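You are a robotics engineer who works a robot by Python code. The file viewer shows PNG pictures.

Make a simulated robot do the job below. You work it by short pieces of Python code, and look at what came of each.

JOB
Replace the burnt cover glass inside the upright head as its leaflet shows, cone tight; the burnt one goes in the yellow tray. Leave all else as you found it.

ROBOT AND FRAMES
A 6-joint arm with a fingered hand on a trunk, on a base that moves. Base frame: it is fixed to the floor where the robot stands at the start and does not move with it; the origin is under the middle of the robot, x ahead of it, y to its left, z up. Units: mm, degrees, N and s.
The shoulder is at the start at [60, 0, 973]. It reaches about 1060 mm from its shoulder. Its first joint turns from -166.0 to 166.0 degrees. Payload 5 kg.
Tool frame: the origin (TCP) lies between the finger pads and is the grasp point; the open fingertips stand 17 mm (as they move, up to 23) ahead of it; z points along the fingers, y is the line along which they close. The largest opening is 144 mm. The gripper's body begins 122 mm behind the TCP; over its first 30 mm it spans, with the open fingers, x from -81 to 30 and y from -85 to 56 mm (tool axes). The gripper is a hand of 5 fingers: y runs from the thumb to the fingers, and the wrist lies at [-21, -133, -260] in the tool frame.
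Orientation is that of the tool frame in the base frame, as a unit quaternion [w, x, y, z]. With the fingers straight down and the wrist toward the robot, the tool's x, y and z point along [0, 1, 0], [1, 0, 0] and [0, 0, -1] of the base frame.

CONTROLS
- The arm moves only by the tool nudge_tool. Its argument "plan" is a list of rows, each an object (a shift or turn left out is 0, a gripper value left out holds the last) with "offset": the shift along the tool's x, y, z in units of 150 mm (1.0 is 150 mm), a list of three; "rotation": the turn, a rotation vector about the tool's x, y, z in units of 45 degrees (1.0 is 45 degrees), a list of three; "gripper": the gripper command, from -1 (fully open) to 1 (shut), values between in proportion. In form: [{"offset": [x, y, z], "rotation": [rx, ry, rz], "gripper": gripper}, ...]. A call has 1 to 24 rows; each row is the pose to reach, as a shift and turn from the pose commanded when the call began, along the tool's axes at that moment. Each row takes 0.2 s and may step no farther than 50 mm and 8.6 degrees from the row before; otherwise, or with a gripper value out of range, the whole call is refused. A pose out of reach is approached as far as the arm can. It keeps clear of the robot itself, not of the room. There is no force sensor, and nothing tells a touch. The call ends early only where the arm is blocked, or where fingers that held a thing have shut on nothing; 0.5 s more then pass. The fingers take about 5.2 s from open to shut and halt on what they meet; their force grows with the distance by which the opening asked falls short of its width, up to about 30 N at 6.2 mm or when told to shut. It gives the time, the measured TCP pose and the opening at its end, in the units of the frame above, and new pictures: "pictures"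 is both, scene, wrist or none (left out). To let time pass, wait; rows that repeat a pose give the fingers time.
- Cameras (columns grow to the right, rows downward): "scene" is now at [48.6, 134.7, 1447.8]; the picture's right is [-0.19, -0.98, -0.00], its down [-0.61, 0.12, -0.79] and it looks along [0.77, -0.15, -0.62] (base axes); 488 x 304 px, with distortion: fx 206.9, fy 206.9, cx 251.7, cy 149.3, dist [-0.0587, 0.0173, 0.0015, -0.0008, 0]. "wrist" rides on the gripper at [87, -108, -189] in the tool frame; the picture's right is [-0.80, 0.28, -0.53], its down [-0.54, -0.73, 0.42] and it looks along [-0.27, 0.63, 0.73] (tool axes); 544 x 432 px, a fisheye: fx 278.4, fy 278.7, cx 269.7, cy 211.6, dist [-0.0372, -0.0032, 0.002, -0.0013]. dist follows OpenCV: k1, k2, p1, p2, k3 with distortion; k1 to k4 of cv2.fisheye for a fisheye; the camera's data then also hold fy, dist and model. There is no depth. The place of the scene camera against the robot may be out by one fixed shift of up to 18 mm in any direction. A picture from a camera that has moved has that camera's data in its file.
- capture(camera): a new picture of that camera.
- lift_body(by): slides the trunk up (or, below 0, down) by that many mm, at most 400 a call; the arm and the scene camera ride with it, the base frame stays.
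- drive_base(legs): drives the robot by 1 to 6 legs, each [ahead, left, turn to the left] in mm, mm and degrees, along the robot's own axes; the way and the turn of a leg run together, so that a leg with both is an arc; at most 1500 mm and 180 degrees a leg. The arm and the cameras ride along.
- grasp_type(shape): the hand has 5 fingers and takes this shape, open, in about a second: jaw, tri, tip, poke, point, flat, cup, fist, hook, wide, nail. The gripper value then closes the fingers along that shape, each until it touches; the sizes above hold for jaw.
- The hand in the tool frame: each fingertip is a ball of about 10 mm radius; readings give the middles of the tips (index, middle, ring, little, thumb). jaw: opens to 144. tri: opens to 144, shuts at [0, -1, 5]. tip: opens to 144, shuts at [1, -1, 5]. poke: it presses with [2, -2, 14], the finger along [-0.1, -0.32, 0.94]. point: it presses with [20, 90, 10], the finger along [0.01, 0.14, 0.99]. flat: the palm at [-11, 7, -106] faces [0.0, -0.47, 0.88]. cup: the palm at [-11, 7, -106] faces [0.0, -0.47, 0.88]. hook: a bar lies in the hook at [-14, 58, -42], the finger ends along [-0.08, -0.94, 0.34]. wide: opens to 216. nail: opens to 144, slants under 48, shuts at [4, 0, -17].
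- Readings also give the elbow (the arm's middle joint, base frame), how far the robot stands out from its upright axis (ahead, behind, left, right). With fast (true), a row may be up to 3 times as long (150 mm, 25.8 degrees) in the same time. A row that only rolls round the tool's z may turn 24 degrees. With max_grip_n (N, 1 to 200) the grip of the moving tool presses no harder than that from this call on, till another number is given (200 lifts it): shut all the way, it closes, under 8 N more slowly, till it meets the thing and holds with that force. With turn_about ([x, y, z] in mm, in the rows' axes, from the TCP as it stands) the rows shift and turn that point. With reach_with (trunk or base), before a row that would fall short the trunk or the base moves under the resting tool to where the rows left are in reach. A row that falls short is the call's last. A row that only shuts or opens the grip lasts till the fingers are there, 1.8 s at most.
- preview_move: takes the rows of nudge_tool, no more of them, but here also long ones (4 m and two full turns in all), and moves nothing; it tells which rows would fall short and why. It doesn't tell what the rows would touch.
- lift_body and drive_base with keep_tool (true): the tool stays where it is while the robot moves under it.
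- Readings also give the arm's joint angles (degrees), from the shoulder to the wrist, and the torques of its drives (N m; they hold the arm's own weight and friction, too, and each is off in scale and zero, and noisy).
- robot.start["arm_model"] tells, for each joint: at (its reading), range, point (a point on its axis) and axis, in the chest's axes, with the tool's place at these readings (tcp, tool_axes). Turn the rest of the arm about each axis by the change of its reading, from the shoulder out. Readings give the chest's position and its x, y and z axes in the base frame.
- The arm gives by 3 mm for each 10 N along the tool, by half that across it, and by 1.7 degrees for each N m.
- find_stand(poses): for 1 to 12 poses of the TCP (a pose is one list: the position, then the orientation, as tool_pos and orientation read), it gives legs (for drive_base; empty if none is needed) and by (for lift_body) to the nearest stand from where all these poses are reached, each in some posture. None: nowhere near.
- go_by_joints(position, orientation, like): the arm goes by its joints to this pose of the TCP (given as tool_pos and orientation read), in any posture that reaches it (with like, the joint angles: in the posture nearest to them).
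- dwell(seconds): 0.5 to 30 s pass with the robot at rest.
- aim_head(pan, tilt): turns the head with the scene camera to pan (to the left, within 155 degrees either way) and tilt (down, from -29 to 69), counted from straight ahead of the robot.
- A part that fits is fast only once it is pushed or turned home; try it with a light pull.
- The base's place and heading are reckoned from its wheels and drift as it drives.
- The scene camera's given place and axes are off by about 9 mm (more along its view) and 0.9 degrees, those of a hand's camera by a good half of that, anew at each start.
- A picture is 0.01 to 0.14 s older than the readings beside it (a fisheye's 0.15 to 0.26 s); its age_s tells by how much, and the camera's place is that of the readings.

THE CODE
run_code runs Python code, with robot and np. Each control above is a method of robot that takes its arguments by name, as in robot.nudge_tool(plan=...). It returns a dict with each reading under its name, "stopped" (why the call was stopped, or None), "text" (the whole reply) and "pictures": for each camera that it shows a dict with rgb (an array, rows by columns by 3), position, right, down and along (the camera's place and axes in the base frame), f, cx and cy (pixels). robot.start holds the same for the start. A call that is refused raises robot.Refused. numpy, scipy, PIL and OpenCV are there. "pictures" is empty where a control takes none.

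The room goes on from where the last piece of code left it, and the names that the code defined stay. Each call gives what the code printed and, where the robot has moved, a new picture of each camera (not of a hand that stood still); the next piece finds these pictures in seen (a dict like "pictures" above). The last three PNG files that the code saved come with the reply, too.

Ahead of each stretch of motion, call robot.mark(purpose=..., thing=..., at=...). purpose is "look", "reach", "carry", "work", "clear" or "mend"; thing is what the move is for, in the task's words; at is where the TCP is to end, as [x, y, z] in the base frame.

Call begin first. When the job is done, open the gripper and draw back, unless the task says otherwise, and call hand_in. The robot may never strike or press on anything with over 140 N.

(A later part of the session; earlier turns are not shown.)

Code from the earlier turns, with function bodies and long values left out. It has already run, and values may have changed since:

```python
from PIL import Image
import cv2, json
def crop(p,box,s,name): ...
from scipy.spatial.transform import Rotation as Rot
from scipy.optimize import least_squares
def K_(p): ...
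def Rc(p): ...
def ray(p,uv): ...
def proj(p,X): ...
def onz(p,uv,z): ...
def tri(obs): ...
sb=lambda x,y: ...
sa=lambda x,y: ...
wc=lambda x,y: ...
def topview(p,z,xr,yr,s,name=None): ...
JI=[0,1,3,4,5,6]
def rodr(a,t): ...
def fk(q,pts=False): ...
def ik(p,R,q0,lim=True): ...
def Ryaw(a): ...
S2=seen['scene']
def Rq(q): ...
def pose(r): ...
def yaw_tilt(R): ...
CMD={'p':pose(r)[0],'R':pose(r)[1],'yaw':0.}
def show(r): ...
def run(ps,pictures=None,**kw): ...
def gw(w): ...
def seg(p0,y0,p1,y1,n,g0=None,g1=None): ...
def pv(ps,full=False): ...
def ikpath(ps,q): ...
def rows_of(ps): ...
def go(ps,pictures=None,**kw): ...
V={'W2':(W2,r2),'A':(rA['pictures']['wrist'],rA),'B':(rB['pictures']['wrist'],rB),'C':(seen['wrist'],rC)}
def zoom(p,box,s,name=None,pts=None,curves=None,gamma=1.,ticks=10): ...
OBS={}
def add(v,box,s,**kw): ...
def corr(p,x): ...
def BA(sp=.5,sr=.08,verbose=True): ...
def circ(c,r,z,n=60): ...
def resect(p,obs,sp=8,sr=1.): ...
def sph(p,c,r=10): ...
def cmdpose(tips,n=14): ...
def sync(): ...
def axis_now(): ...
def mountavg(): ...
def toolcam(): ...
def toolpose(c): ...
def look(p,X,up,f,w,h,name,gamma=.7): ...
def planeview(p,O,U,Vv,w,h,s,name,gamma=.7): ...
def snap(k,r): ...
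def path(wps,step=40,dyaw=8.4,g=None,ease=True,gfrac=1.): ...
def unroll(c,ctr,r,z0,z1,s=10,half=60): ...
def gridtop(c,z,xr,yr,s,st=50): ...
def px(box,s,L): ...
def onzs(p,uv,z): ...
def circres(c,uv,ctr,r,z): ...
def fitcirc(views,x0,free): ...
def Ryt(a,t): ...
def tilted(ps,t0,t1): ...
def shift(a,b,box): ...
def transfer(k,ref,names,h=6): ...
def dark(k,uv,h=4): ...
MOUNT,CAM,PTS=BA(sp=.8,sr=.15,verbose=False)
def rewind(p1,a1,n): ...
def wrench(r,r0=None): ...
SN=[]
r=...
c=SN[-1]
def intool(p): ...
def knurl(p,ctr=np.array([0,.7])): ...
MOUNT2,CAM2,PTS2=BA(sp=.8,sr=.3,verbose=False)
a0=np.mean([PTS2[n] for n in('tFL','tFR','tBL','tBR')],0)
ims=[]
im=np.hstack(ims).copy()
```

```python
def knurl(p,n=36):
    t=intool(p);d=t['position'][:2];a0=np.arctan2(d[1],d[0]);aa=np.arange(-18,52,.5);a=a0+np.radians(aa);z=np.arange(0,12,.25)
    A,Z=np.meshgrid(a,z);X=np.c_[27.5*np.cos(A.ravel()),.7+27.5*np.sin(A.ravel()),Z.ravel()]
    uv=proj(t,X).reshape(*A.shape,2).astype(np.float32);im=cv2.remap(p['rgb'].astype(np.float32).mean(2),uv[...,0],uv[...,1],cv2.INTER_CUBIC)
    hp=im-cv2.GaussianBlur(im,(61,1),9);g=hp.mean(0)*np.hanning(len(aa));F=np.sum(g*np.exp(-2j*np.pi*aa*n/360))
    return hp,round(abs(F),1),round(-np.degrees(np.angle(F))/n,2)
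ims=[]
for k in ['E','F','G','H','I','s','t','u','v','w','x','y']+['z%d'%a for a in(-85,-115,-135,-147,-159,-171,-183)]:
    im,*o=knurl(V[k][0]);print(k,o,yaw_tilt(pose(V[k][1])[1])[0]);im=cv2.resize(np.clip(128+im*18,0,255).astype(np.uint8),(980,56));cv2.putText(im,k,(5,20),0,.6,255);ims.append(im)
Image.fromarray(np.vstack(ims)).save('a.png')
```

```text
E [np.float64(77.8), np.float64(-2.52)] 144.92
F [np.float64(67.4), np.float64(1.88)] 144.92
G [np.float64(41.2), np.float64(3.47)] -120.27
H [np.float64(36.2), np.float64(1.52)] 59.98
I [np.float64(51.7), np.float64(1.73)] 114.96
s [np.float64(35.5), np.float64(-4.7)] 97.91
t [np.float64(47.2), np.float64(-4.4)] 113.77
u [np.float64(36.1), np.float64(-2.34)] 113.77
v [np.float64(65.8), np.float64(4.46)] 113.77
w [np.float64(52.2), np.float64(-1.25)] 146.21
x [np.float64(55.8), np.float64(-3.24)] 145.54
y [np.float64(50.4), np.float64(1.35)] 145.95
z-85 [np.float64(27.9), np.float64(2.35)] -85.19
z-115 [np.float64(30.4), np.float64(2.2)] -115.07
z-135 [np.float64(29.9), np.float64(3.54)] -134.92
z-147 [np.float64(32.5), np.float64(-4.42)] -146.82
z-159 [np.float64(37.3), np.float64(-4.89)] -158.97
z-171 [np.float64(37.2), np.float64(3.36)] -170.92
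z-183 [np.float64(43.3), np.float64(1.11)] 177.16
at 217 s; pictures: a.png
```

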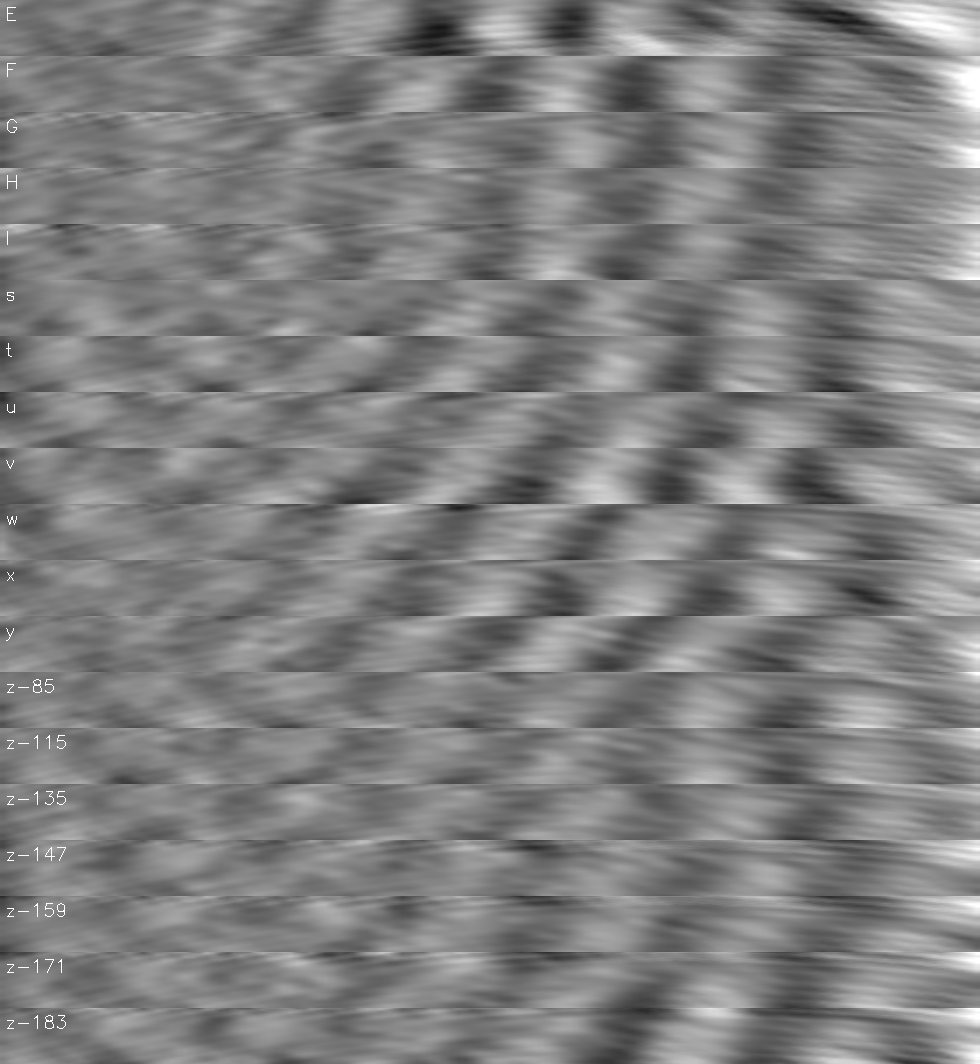

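```python
robot.mark(purpose="work",thing="cone (tighten it)",at=[680.5,12.8,969.8])
for a in(-198,-213):
    r=go(path([[680.4,12.7,969.9,a]],dyaw=6))
    lag=Rot.from_matrix(pose(r)[1]@CMD['R'].T).as_rotvec(degrees=True)[2]
    T=np.array(r['fingertips']);tw=np.degrees(((T[0,0]+T[1,0])/2-T[4,0])/68)
    c=snap('z%d'%a,r)
    print('   lag',round(lag,2),'finger twist',round(tw,1),'knurl',knurl(c)[1:],'thumb',shift(V['z-85'][0],c,(244,296,290,330)),'wrench',wrench(r))
    if lag>1.3:break
zoom(c,(130,200,330,380),6,'a.png',pts=[proj(c,X) for X in PTS.values()],gamma=.7)
```

```text
t 217.8 pos [682.   12.3 970.3] err [ 1.6 -0.4  0.4] yaw/tilt 162.59 [-0.23  0.12] roterr [0.12 0.23 0.59] w 44.5 stopped None
  q [0.9, 30.0, 0.0, 80.1, -39.3, 134.1, 146.5] tau [-1.32, -25.97, 0.59, -12.83, 1.3, 2.6, 0.16] chest [146.4, 0.3, 1047.6]
  tips [[12.5, 32.2, 5.9], [-12.7, 32.9, 5.4], [-35.3, -6.1, -92.7], [-53.0, -7.1, -99.7], [-3.0, -36.6, 3.7]]
   lag 0.59 finger twist 2.4 knurl (np.float64(68.4), np.float64(4.37)) thumb [1.89 2.33] wrench [-14.06   3.14  43.15  -0.44  -6.59  -0.32]
t 219.1 pos [681.1  12.8 969.9] err [0.7 0.1 0. ] yaw/tilt 148.05 [-0.26 -0.01] roterr [-0.01  0.26  1.05] w 43.9 stopped None
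  q [4.0, 28.4, 0.0, 82.4, -29.1, 128.2, 161.0] tau [-1.01, -26.02, 0.63, -11.21, 1.93, 3.38, 0.51] chest [146.5, 0.2, 1047.6]
  tips [[13.6, 32.3, 4.6], [-11.7, 33.5, 5.3], [-35.3, -6.1, -92.7], [-53.0, -7.1, -99.7], [-3.8, -36.4, 4.1]]
   lag 1.05 finger twist 4.0 knurl (np.float64(63.8), np.float64(-0.68)) thumb [2.72 3.05] wrench [-21.21   4.38  42.08  -1.33  -7.73  -1.28]
at 219 s; pictures: scene, wrist, a.png
```

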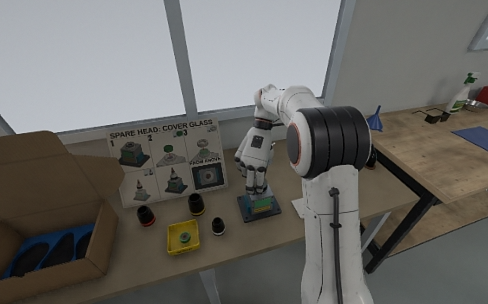

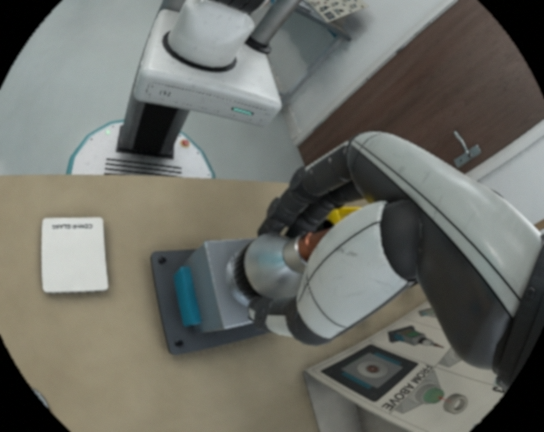

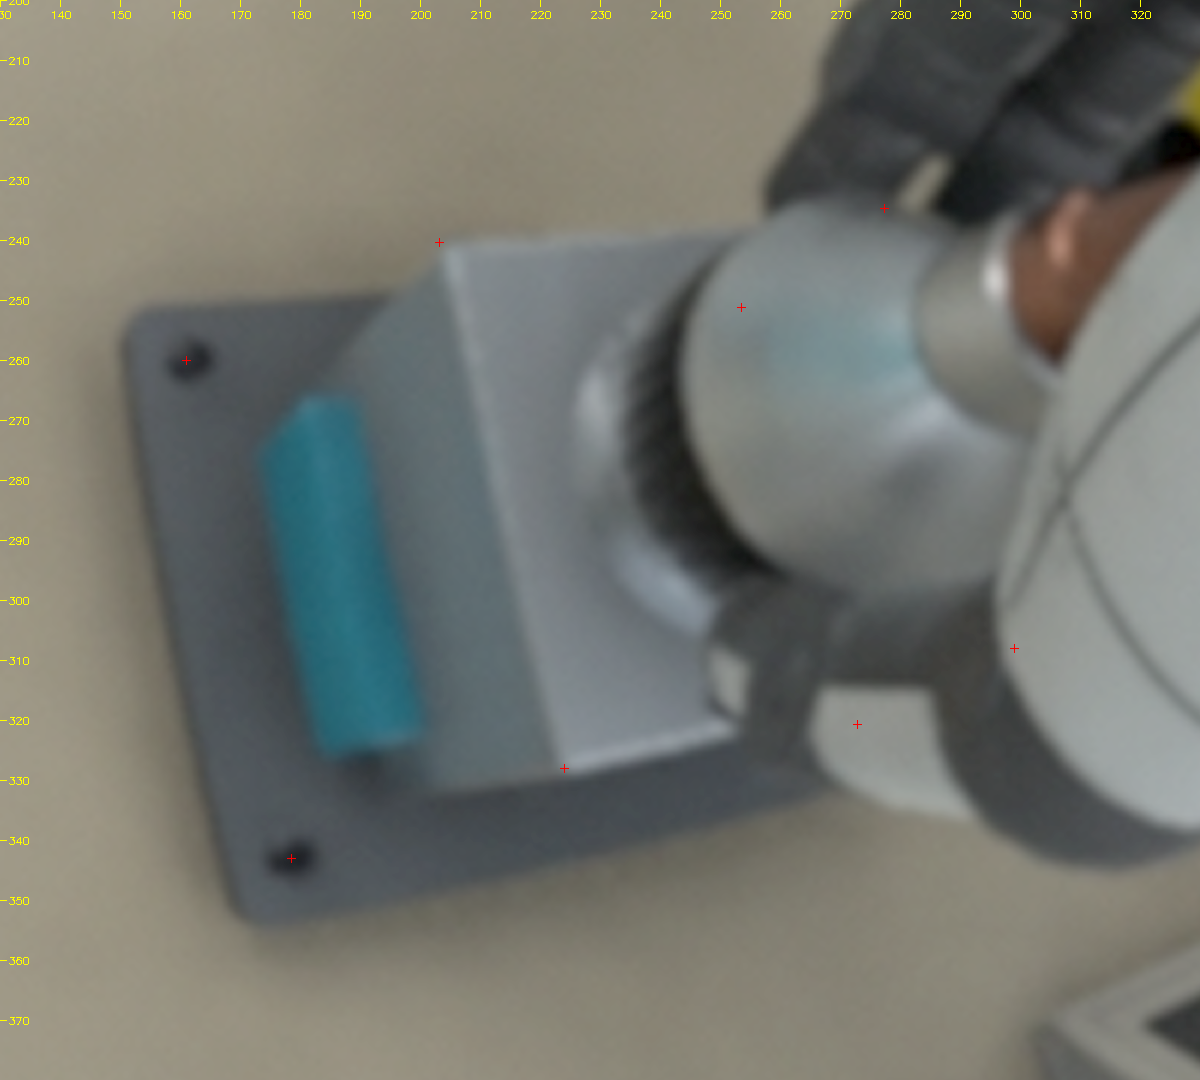

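```python
a=-220
r=go(path([[680.4,12.7,969.9,a]],dyaw=4))
lag=Rot.from_matrix(pose(r)[1]@CMD['R'].T).as_rotvec(degrees=True)[2]
T=np.array(r['fingertips']);tw=np.degrees(((T[0,0]+T[1,0])/2-T[4,0])/68)
c=snap('z%d'%a,r)
print('   lag',round(lag,2),'finger twist',round(tw,1),'knurl',knurl(c)[1:],'thumb',shift(V['z-85'][0],c,(244,296,290,330)),'wrench',wrench(r))
def worldphase(k):
    cc=corr(V[k][0],MOUNT);o=[(n,dark(k,proj(cc,PTS[n]),6)) for n in('hFR','hBR')]
    t=intool(cc);P=[onz(t,u,970.3-854.3)[:2] for n,u in o];d=P[1]-P[0];ang=np.degrees(np.arctan2(d[1],d[0]))
    s=shift(V['F'][0],cc,(238,240,262,290));X0=np.array([20,-19,-3.]);tc=toolcam()
    dd=least_squares(lambda d:proj(tc,X0+[*d,0])-proj(tc,X0)-s,[0,0]).x
    a0=np.arctan2(tc['position'][1],tc['position'][0])+np.radians(22);lat=np.degrees(dd@[-np.sin(a0),np.cos(a0)]/27.5)
    return round(ang,2),round(lat,2),round((knurl(cc)[2]-lat-ang)%10,2)
for k in['E','F','z-159','z-171','z-183','z-198','z-213','z-220']:print(k,worldphase(k))
```

```text
t 220.2 pos [681.   12.9 969.7] err [ 0.6  0.2 -0.2] yaw/tilt 141.44 [-0.16 -0.2 ] roterr [-0.2   0.16  1.44] w 44.8 stopped None
  q [5.3, 27.5, 0.0, 83.8, -24.2, 124.8, 167.9] tau [-0.99, -25.59, 0.59, -12.61, 2.4, 3.08, 0.57] chest [146.1, 0.1, 1047.6]
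  tips [[13.6, 32.3, 4.6], [-13.0, 32.9, 4.9], [-35.3, -6.1, -92.7], [-53.0, -7.1, -99.7], [-1.1, -36.0, 4.1]]
   lag 1.44 finger twist 1.2 knurl (np.float64(73.3), np.float64(-2.94)) thumb [0.69 2.31] wrench [-15.38   5.02  41.97  -1.74  -6.9   -1.55]
E (np.float64(-130.46), np.float64(-2.07), np.float64(0.08))
F (np.float64(-130.67), np.float64(0.02), np.float64(2.61))
z-159 (np.float64(-73.39), np.float64(0.82), np.float64(7.76))
z-171 (np.float64(-85.79), np.float64(0.7), np.float64(8.53))
z-183 (np.float64(-97.37), np.float64(0.91), np.float64(7.66))
z-198 (np.float64(-111.66), np.float64(-0.34), np.float64(6.41))
z-213 (np.float64(-127.14), np.float64(-1.39), np.float64(7.86))
z-220 (np.float64(-133.56), np.float64(-1.24), np.float64(1.86))
at 220 s; pictures: scene, wrist
```

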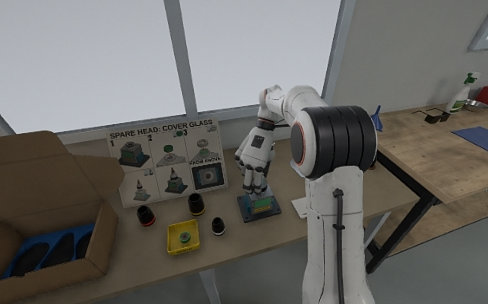

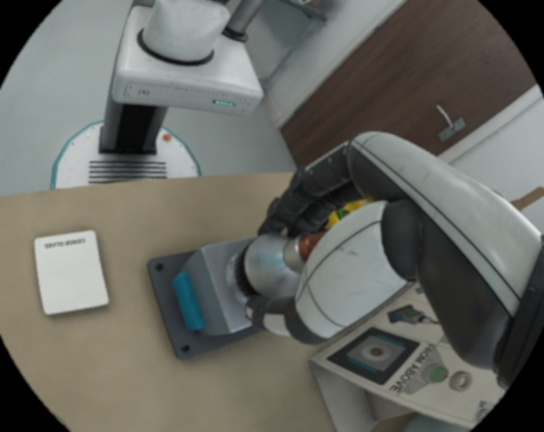

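```python
p=CMD['p'].copy()
robot.mark(purpose="reach",thing="cone (new grip to tighten)",at=p.tolist())
r=go([(p,Ryaw(-219),gw(66),-219)]+[(p,Ryaw(a),None,a) for a in(-205,-187,-170,-160)]+[(p,Ryaw(-160),1,-160)])
c=snap('k-160',r);print('   phase',worldphase('k-160'),'wrench',wrench(r))
robot.mark(purpose="work",thing="cone (tighten it)",at=p.tolist())
def tstep(a):
    r=go(path([[*p,a]],dyaw=5))
    lag=Rot.from_matrix(pose(r)[1]@CMD['R'].T).as_rotvec(degrees=True)[2]
    T=np.array(r['fingertips']);tw=np.degrees(((T[0,0]+T[1,0])/2-T[4,0])/68)
    c=snap('k%d'%a,r)
    print('   lag',round(lag,2),'finger twist',round(tw,1),'phase',worldphase('k%d'%a),'knurl',knurl(c)[1:],'thumb',shift(V['z-85'][0],c,(244,296,290,330)),'wrench',wrench(r))
    return r,c
r,c=tstep(-177);r,c=tstep(-184)
zoom(c,(130,200,330,380),6,'a.png',pts=[proj(c,X) for X in PTS.values()],gamma=.7)
```

```text
t 223.0 pos [682.2  13.4 970.9] err [1.8 0.7 1. ] yaw/tilt -160.21 [ 0.03 -0.16] roterr [-0.16 -0.03 -0.21] w 47.2 stopped None
  q [-7.4, 28.1, 0.0, 82.8, -56.8, 133.2, 119.1] tau [0.88, -26.22, 0.59, -12.17, -1.05, 0.87, 0.07] chest [146.3, 0.8, 1047.6]
  tips [[12.2, 33.5, 5.5], [-13.0, 32.9, 4.9], [-35.1, -9.1, -87.1], [-50.7, -9.3, -95.0], [0.4, -36.1, 4.3]]
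   phase (np.float64(-75.6), np.float64(0.25), np.float64(4.92)) wrench [-18.25  -4.24  42.63   2.51  -7.23   0.93]
t 224.6 pos [682.5  12.6 971. ] err [ 2.1 -0.1  1.1] yaw/tilt -175.7 [-0.08 -0.08] roterr [-0.08  0.08  1.3 ] w 44.1 stopped None
  q [-4.0, 29.8, 0.0, 80.3, -51.5, 136.2, 128.7] tau [-1.44, -26.03, 0.54, -12.96, 1.17, 2.57, 0.35] chest [146.3, 0.3, 1047.6]
  tips [[14.1, 32.3, 4.3], [-11.7, 33.8, 4.7], [-36.6, -5.3, -92.7], [-52.8, -7.1, -100.1], [-6.1, -34.4, 4.1]]
   lag 1.3 finger twist 6.2 phase (np.float64(-91.2), np.float64(-2.02), np.float64(4.55)) knurl (np.float64(42.8), np.float64(1.33)) thumb [5.75 3.55] wrench [-14.28   3.18  43.08   1.2   -6.57  -0.22]
t 225.5 pos [680.6  11.7 969.8] err [ 0.2 -1.  -0.1] yaw/tilt 177.89 [-0.08  0.08] roterr [0.08 0.08 1.89] w 44.2 stopped None
  q [-2.4, 30.1, 0.0, 80.0, -48.1, 136.1, 133.6] tau [-1.13, -25.08, 0.61, -11.46, 1.48, 3.11, 0.58] chest [146.3, 0.3, 1047.7]
  tips [[14.1, 32.3, 4.3], [-11.7, 33.8, 4.7], [-36.6, -5.3, -92.7], [-52.8, -7.1, -100.1], [-2.9, -34.8, 3.5]]
   lag 1.89 finger twist 3.5 phase (np.float64(-97.5), np.float64(-1.02), np.float64(5.76)) knurl (np.float64(47.9), np.float64(-2.76)) thumb [3.21 2.56] wrench [-17.43   3.34  41.04   0.73  -6.91  -0.62]
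at 226 s; pictures: scene, wrist, a.png
```

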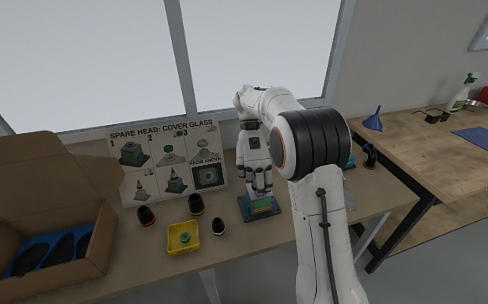

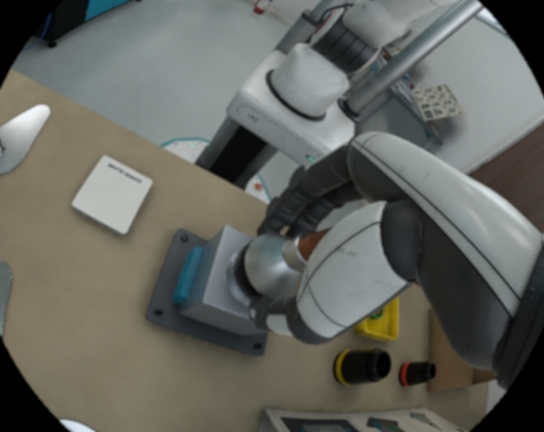

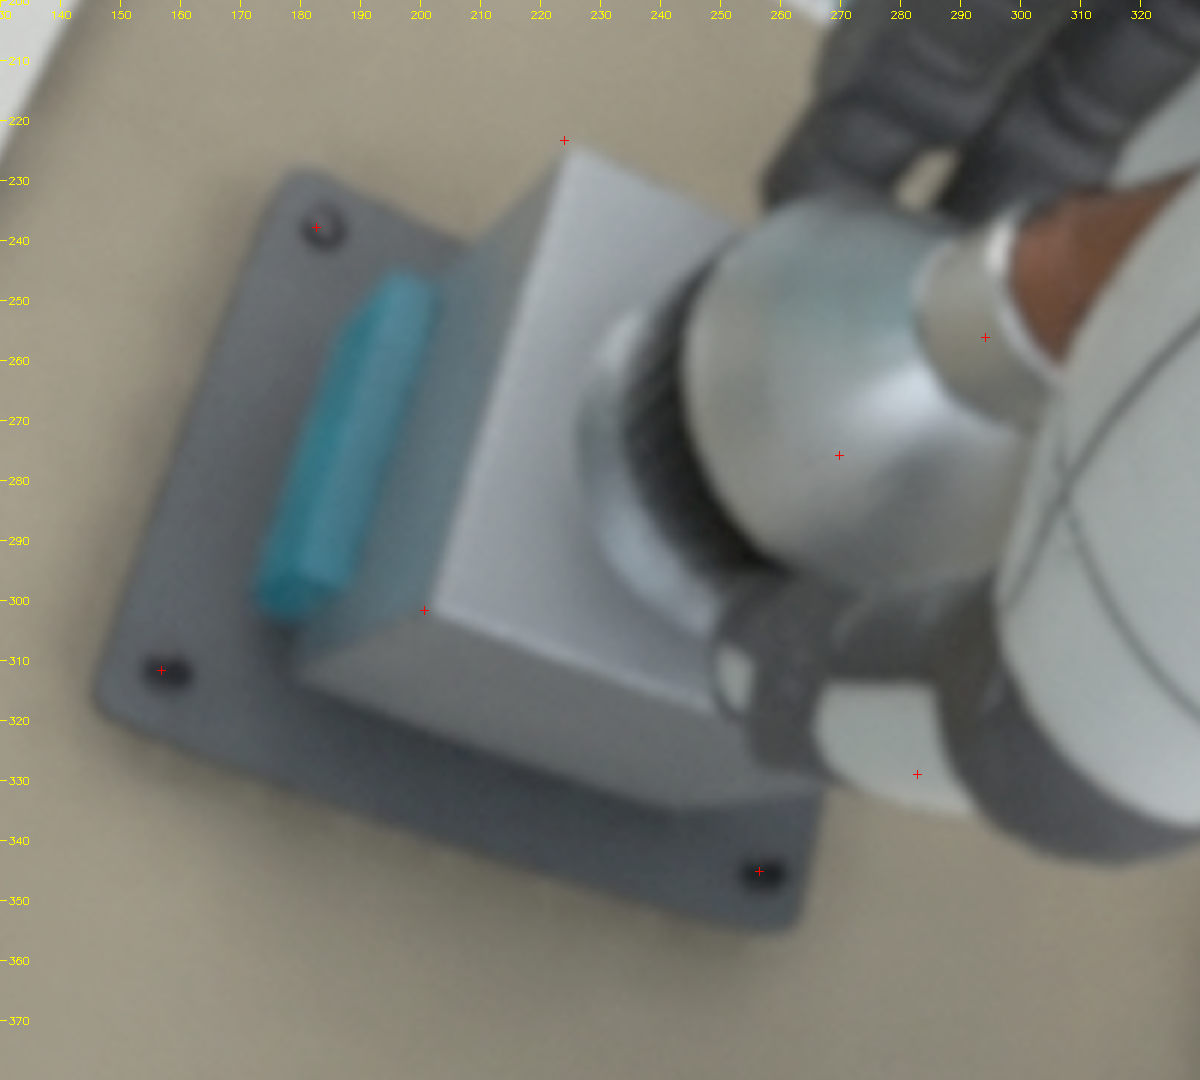

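```python
r,c=tstep(-191)
```

```text
t 226.6 pos [681.1  16.3 970.8] err [0.7 3.6 0.9] yaw/tilt 170.59 [-0.15  0.17] roterr [0.18 0.15 1.59] w 45.2 stopped None
  q [-1.1, 30.2, 0.0, 79.7, -44.0, 135.7, 139.6] tau [2.73, -26.45, 0.63, -11.53, -0.53, 1.9, 0.86] chest [146.4, 1.0, 1047.6]
  tips [[12.0, 34.4, 5.5], [-12.1, 31.6, 4.7], [-36.6, -5.3, -92.7], [-52.8, -7.1, -100.1], [1.4, -36.8, 4.4]]
   lag 1.59 finger twist -1.2 phase (np.float64(-104.6), np.float64(1.46), np.float64(3.15)) knurl (np.float64(44.9), np.float64(0.01)) thumb [-0.5   0.95] wrench [-20.9   -4.59  42.11   0.42  -8.04  -0.83]
at 227 s; pictures: scene, wrist
```

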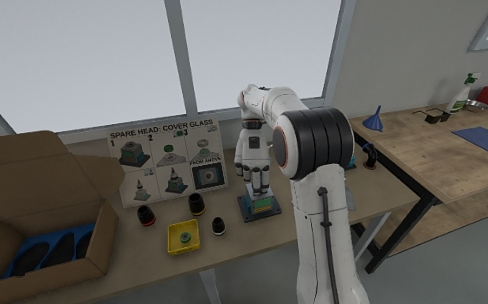

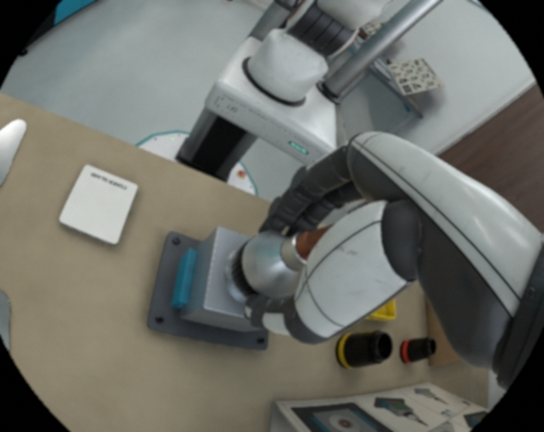

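```python
robot.mark(purpose="clear",thing="cone",at=[680,-120,1130])
r=go([(CMD['p'].copy(),Ryaw(-190),gw(80),-190)])
r=go(path([[680.6,12.3,1015,-165],[681,11,1088,-118],[680,-120,1130,-75]],step=25,g=(gw(80),-1),gfrac=.8))
cw=snap('end',r)
SF=robot.capture(camera='scene')['pictures']['scene']
Image.fromarray(np.vstack([zoom(S,(110,120,390,270),4.2,gamma=.6,ticks=0) for S in(S2,SF)])).save('a.png')
zoom(cw,(0,100,400,432),3,'b.png',pts=[proj(cw,X) for X in PTS.values()],gamma=.7)
```

```text
t 227.4 pos [681.7  13.  970. ] err [1.3 0.3 0.1] yaw/tilt 170.02 [-0.22  0.26] roterr [0.26 0.22 0.02] w 55.6 stopped None
  q [-0.8, 30.2, 0.0, 79.8, -43.8, 135.6, 139.8] tau [-0.22, -26.37, 0.56, -12.51, 0.51, 1.6, 0.01] chest [146.2, 0.5, 1047.6]
  tips [[12.2, 38.2, 5.5], [-13.7, 36.0, 5.5], [-36.2, -7.5, -92.5], [-52.5, -7.8, -99.9], [1.2, -41.9, 4.5]]
t 231.5 pos [ 681.  -119.2 1128.6] err [ 1.   0.8 -1.4] yaw/tilt -74.83 [0.08 0.24] roterr [ 0.24 -0.08  0.17] w 140.9 stopped None
  q [-0.2, -5.1, 0.0, 102.5, -63.2, 89.6, 56.3] tau [-1.01, -15.94, 0.62, -16.22, -2.29, -1.2, -0.01] chest [146.4, 1.1, 1048.0]
  tips [[11.5, 77.9, 6.8], [-11.7, 81.9, 4.9], [-35.2, -9.3, -78.9], [-50.9, -11.4, -87.9], [0.8, -83.1, 3.0]]
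at 232 s; pictures: scene, wrist, a.png, b.png
```

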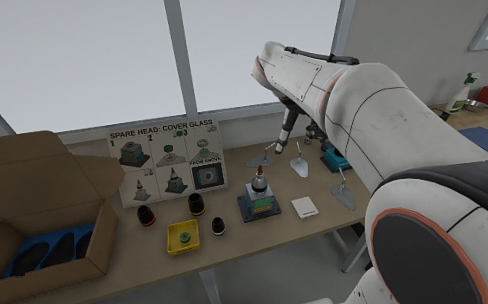

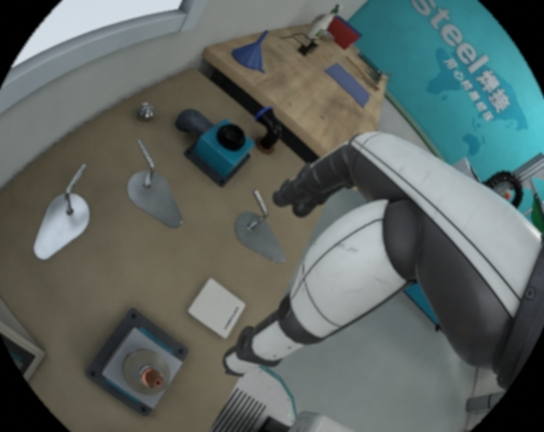

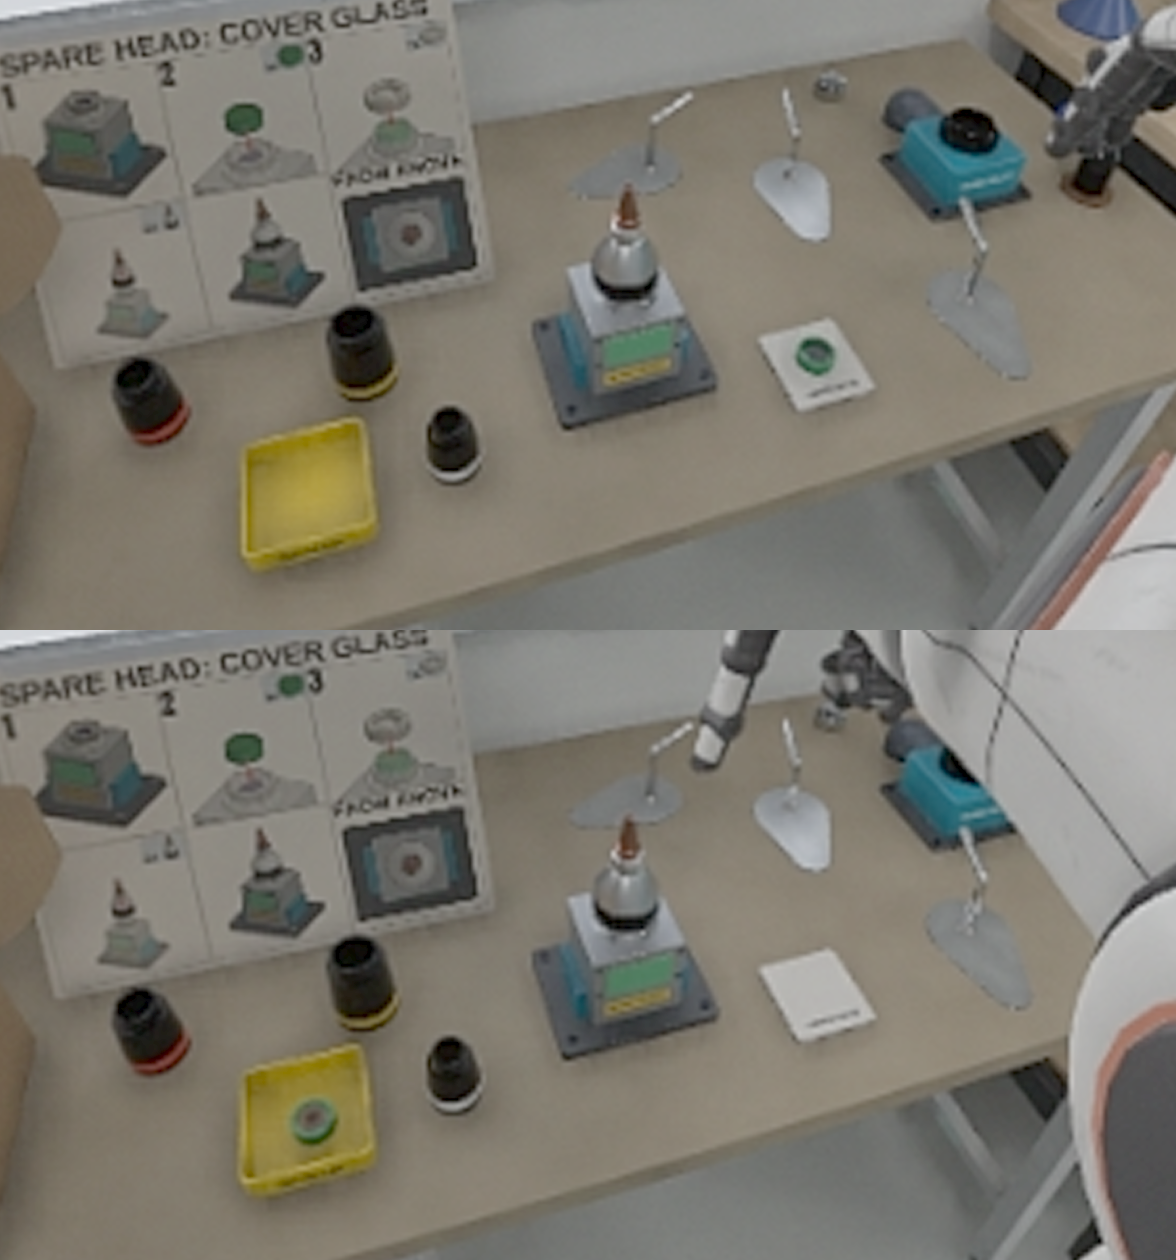

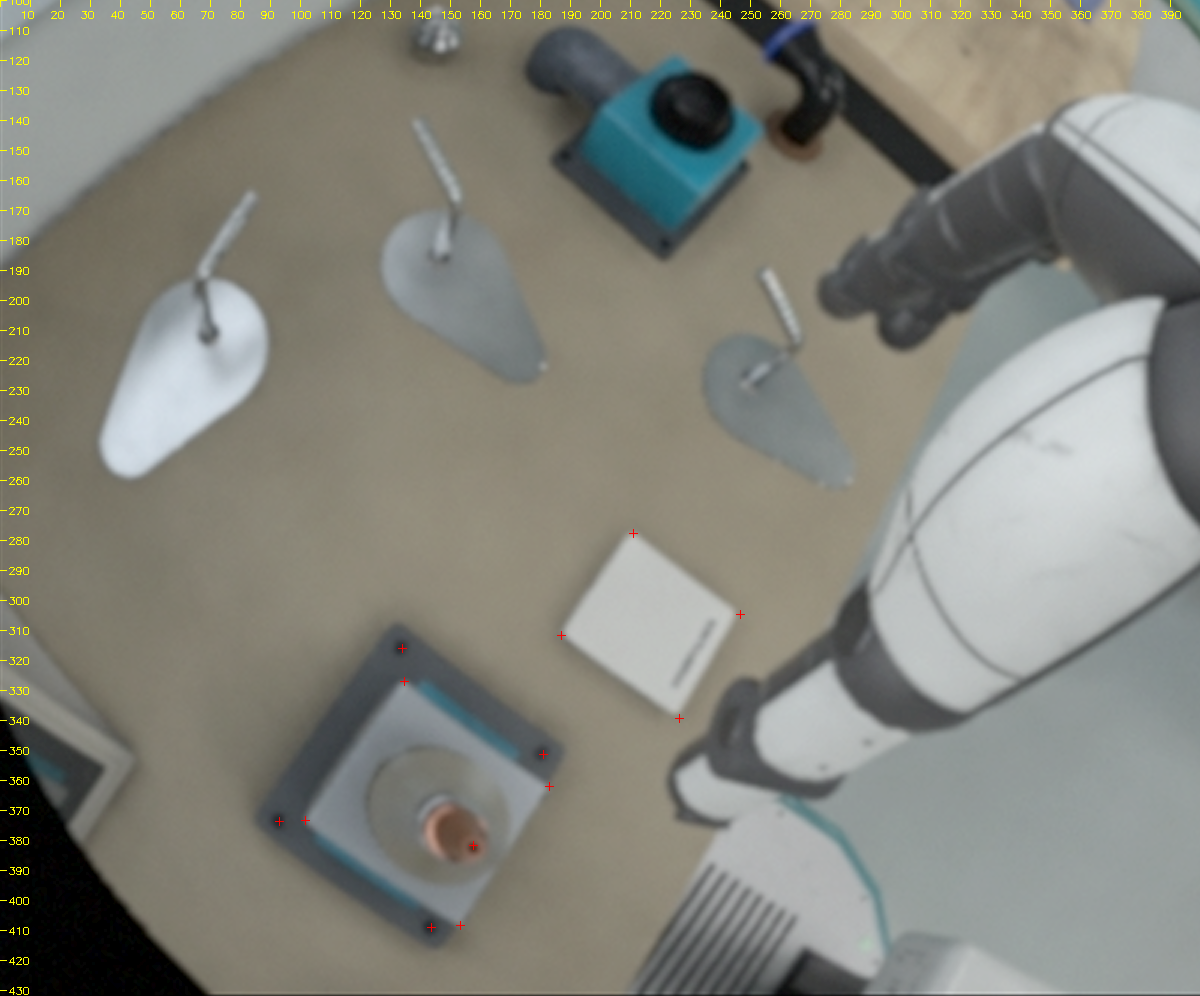

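Request:
hand_in()

```text
Handed in.
```

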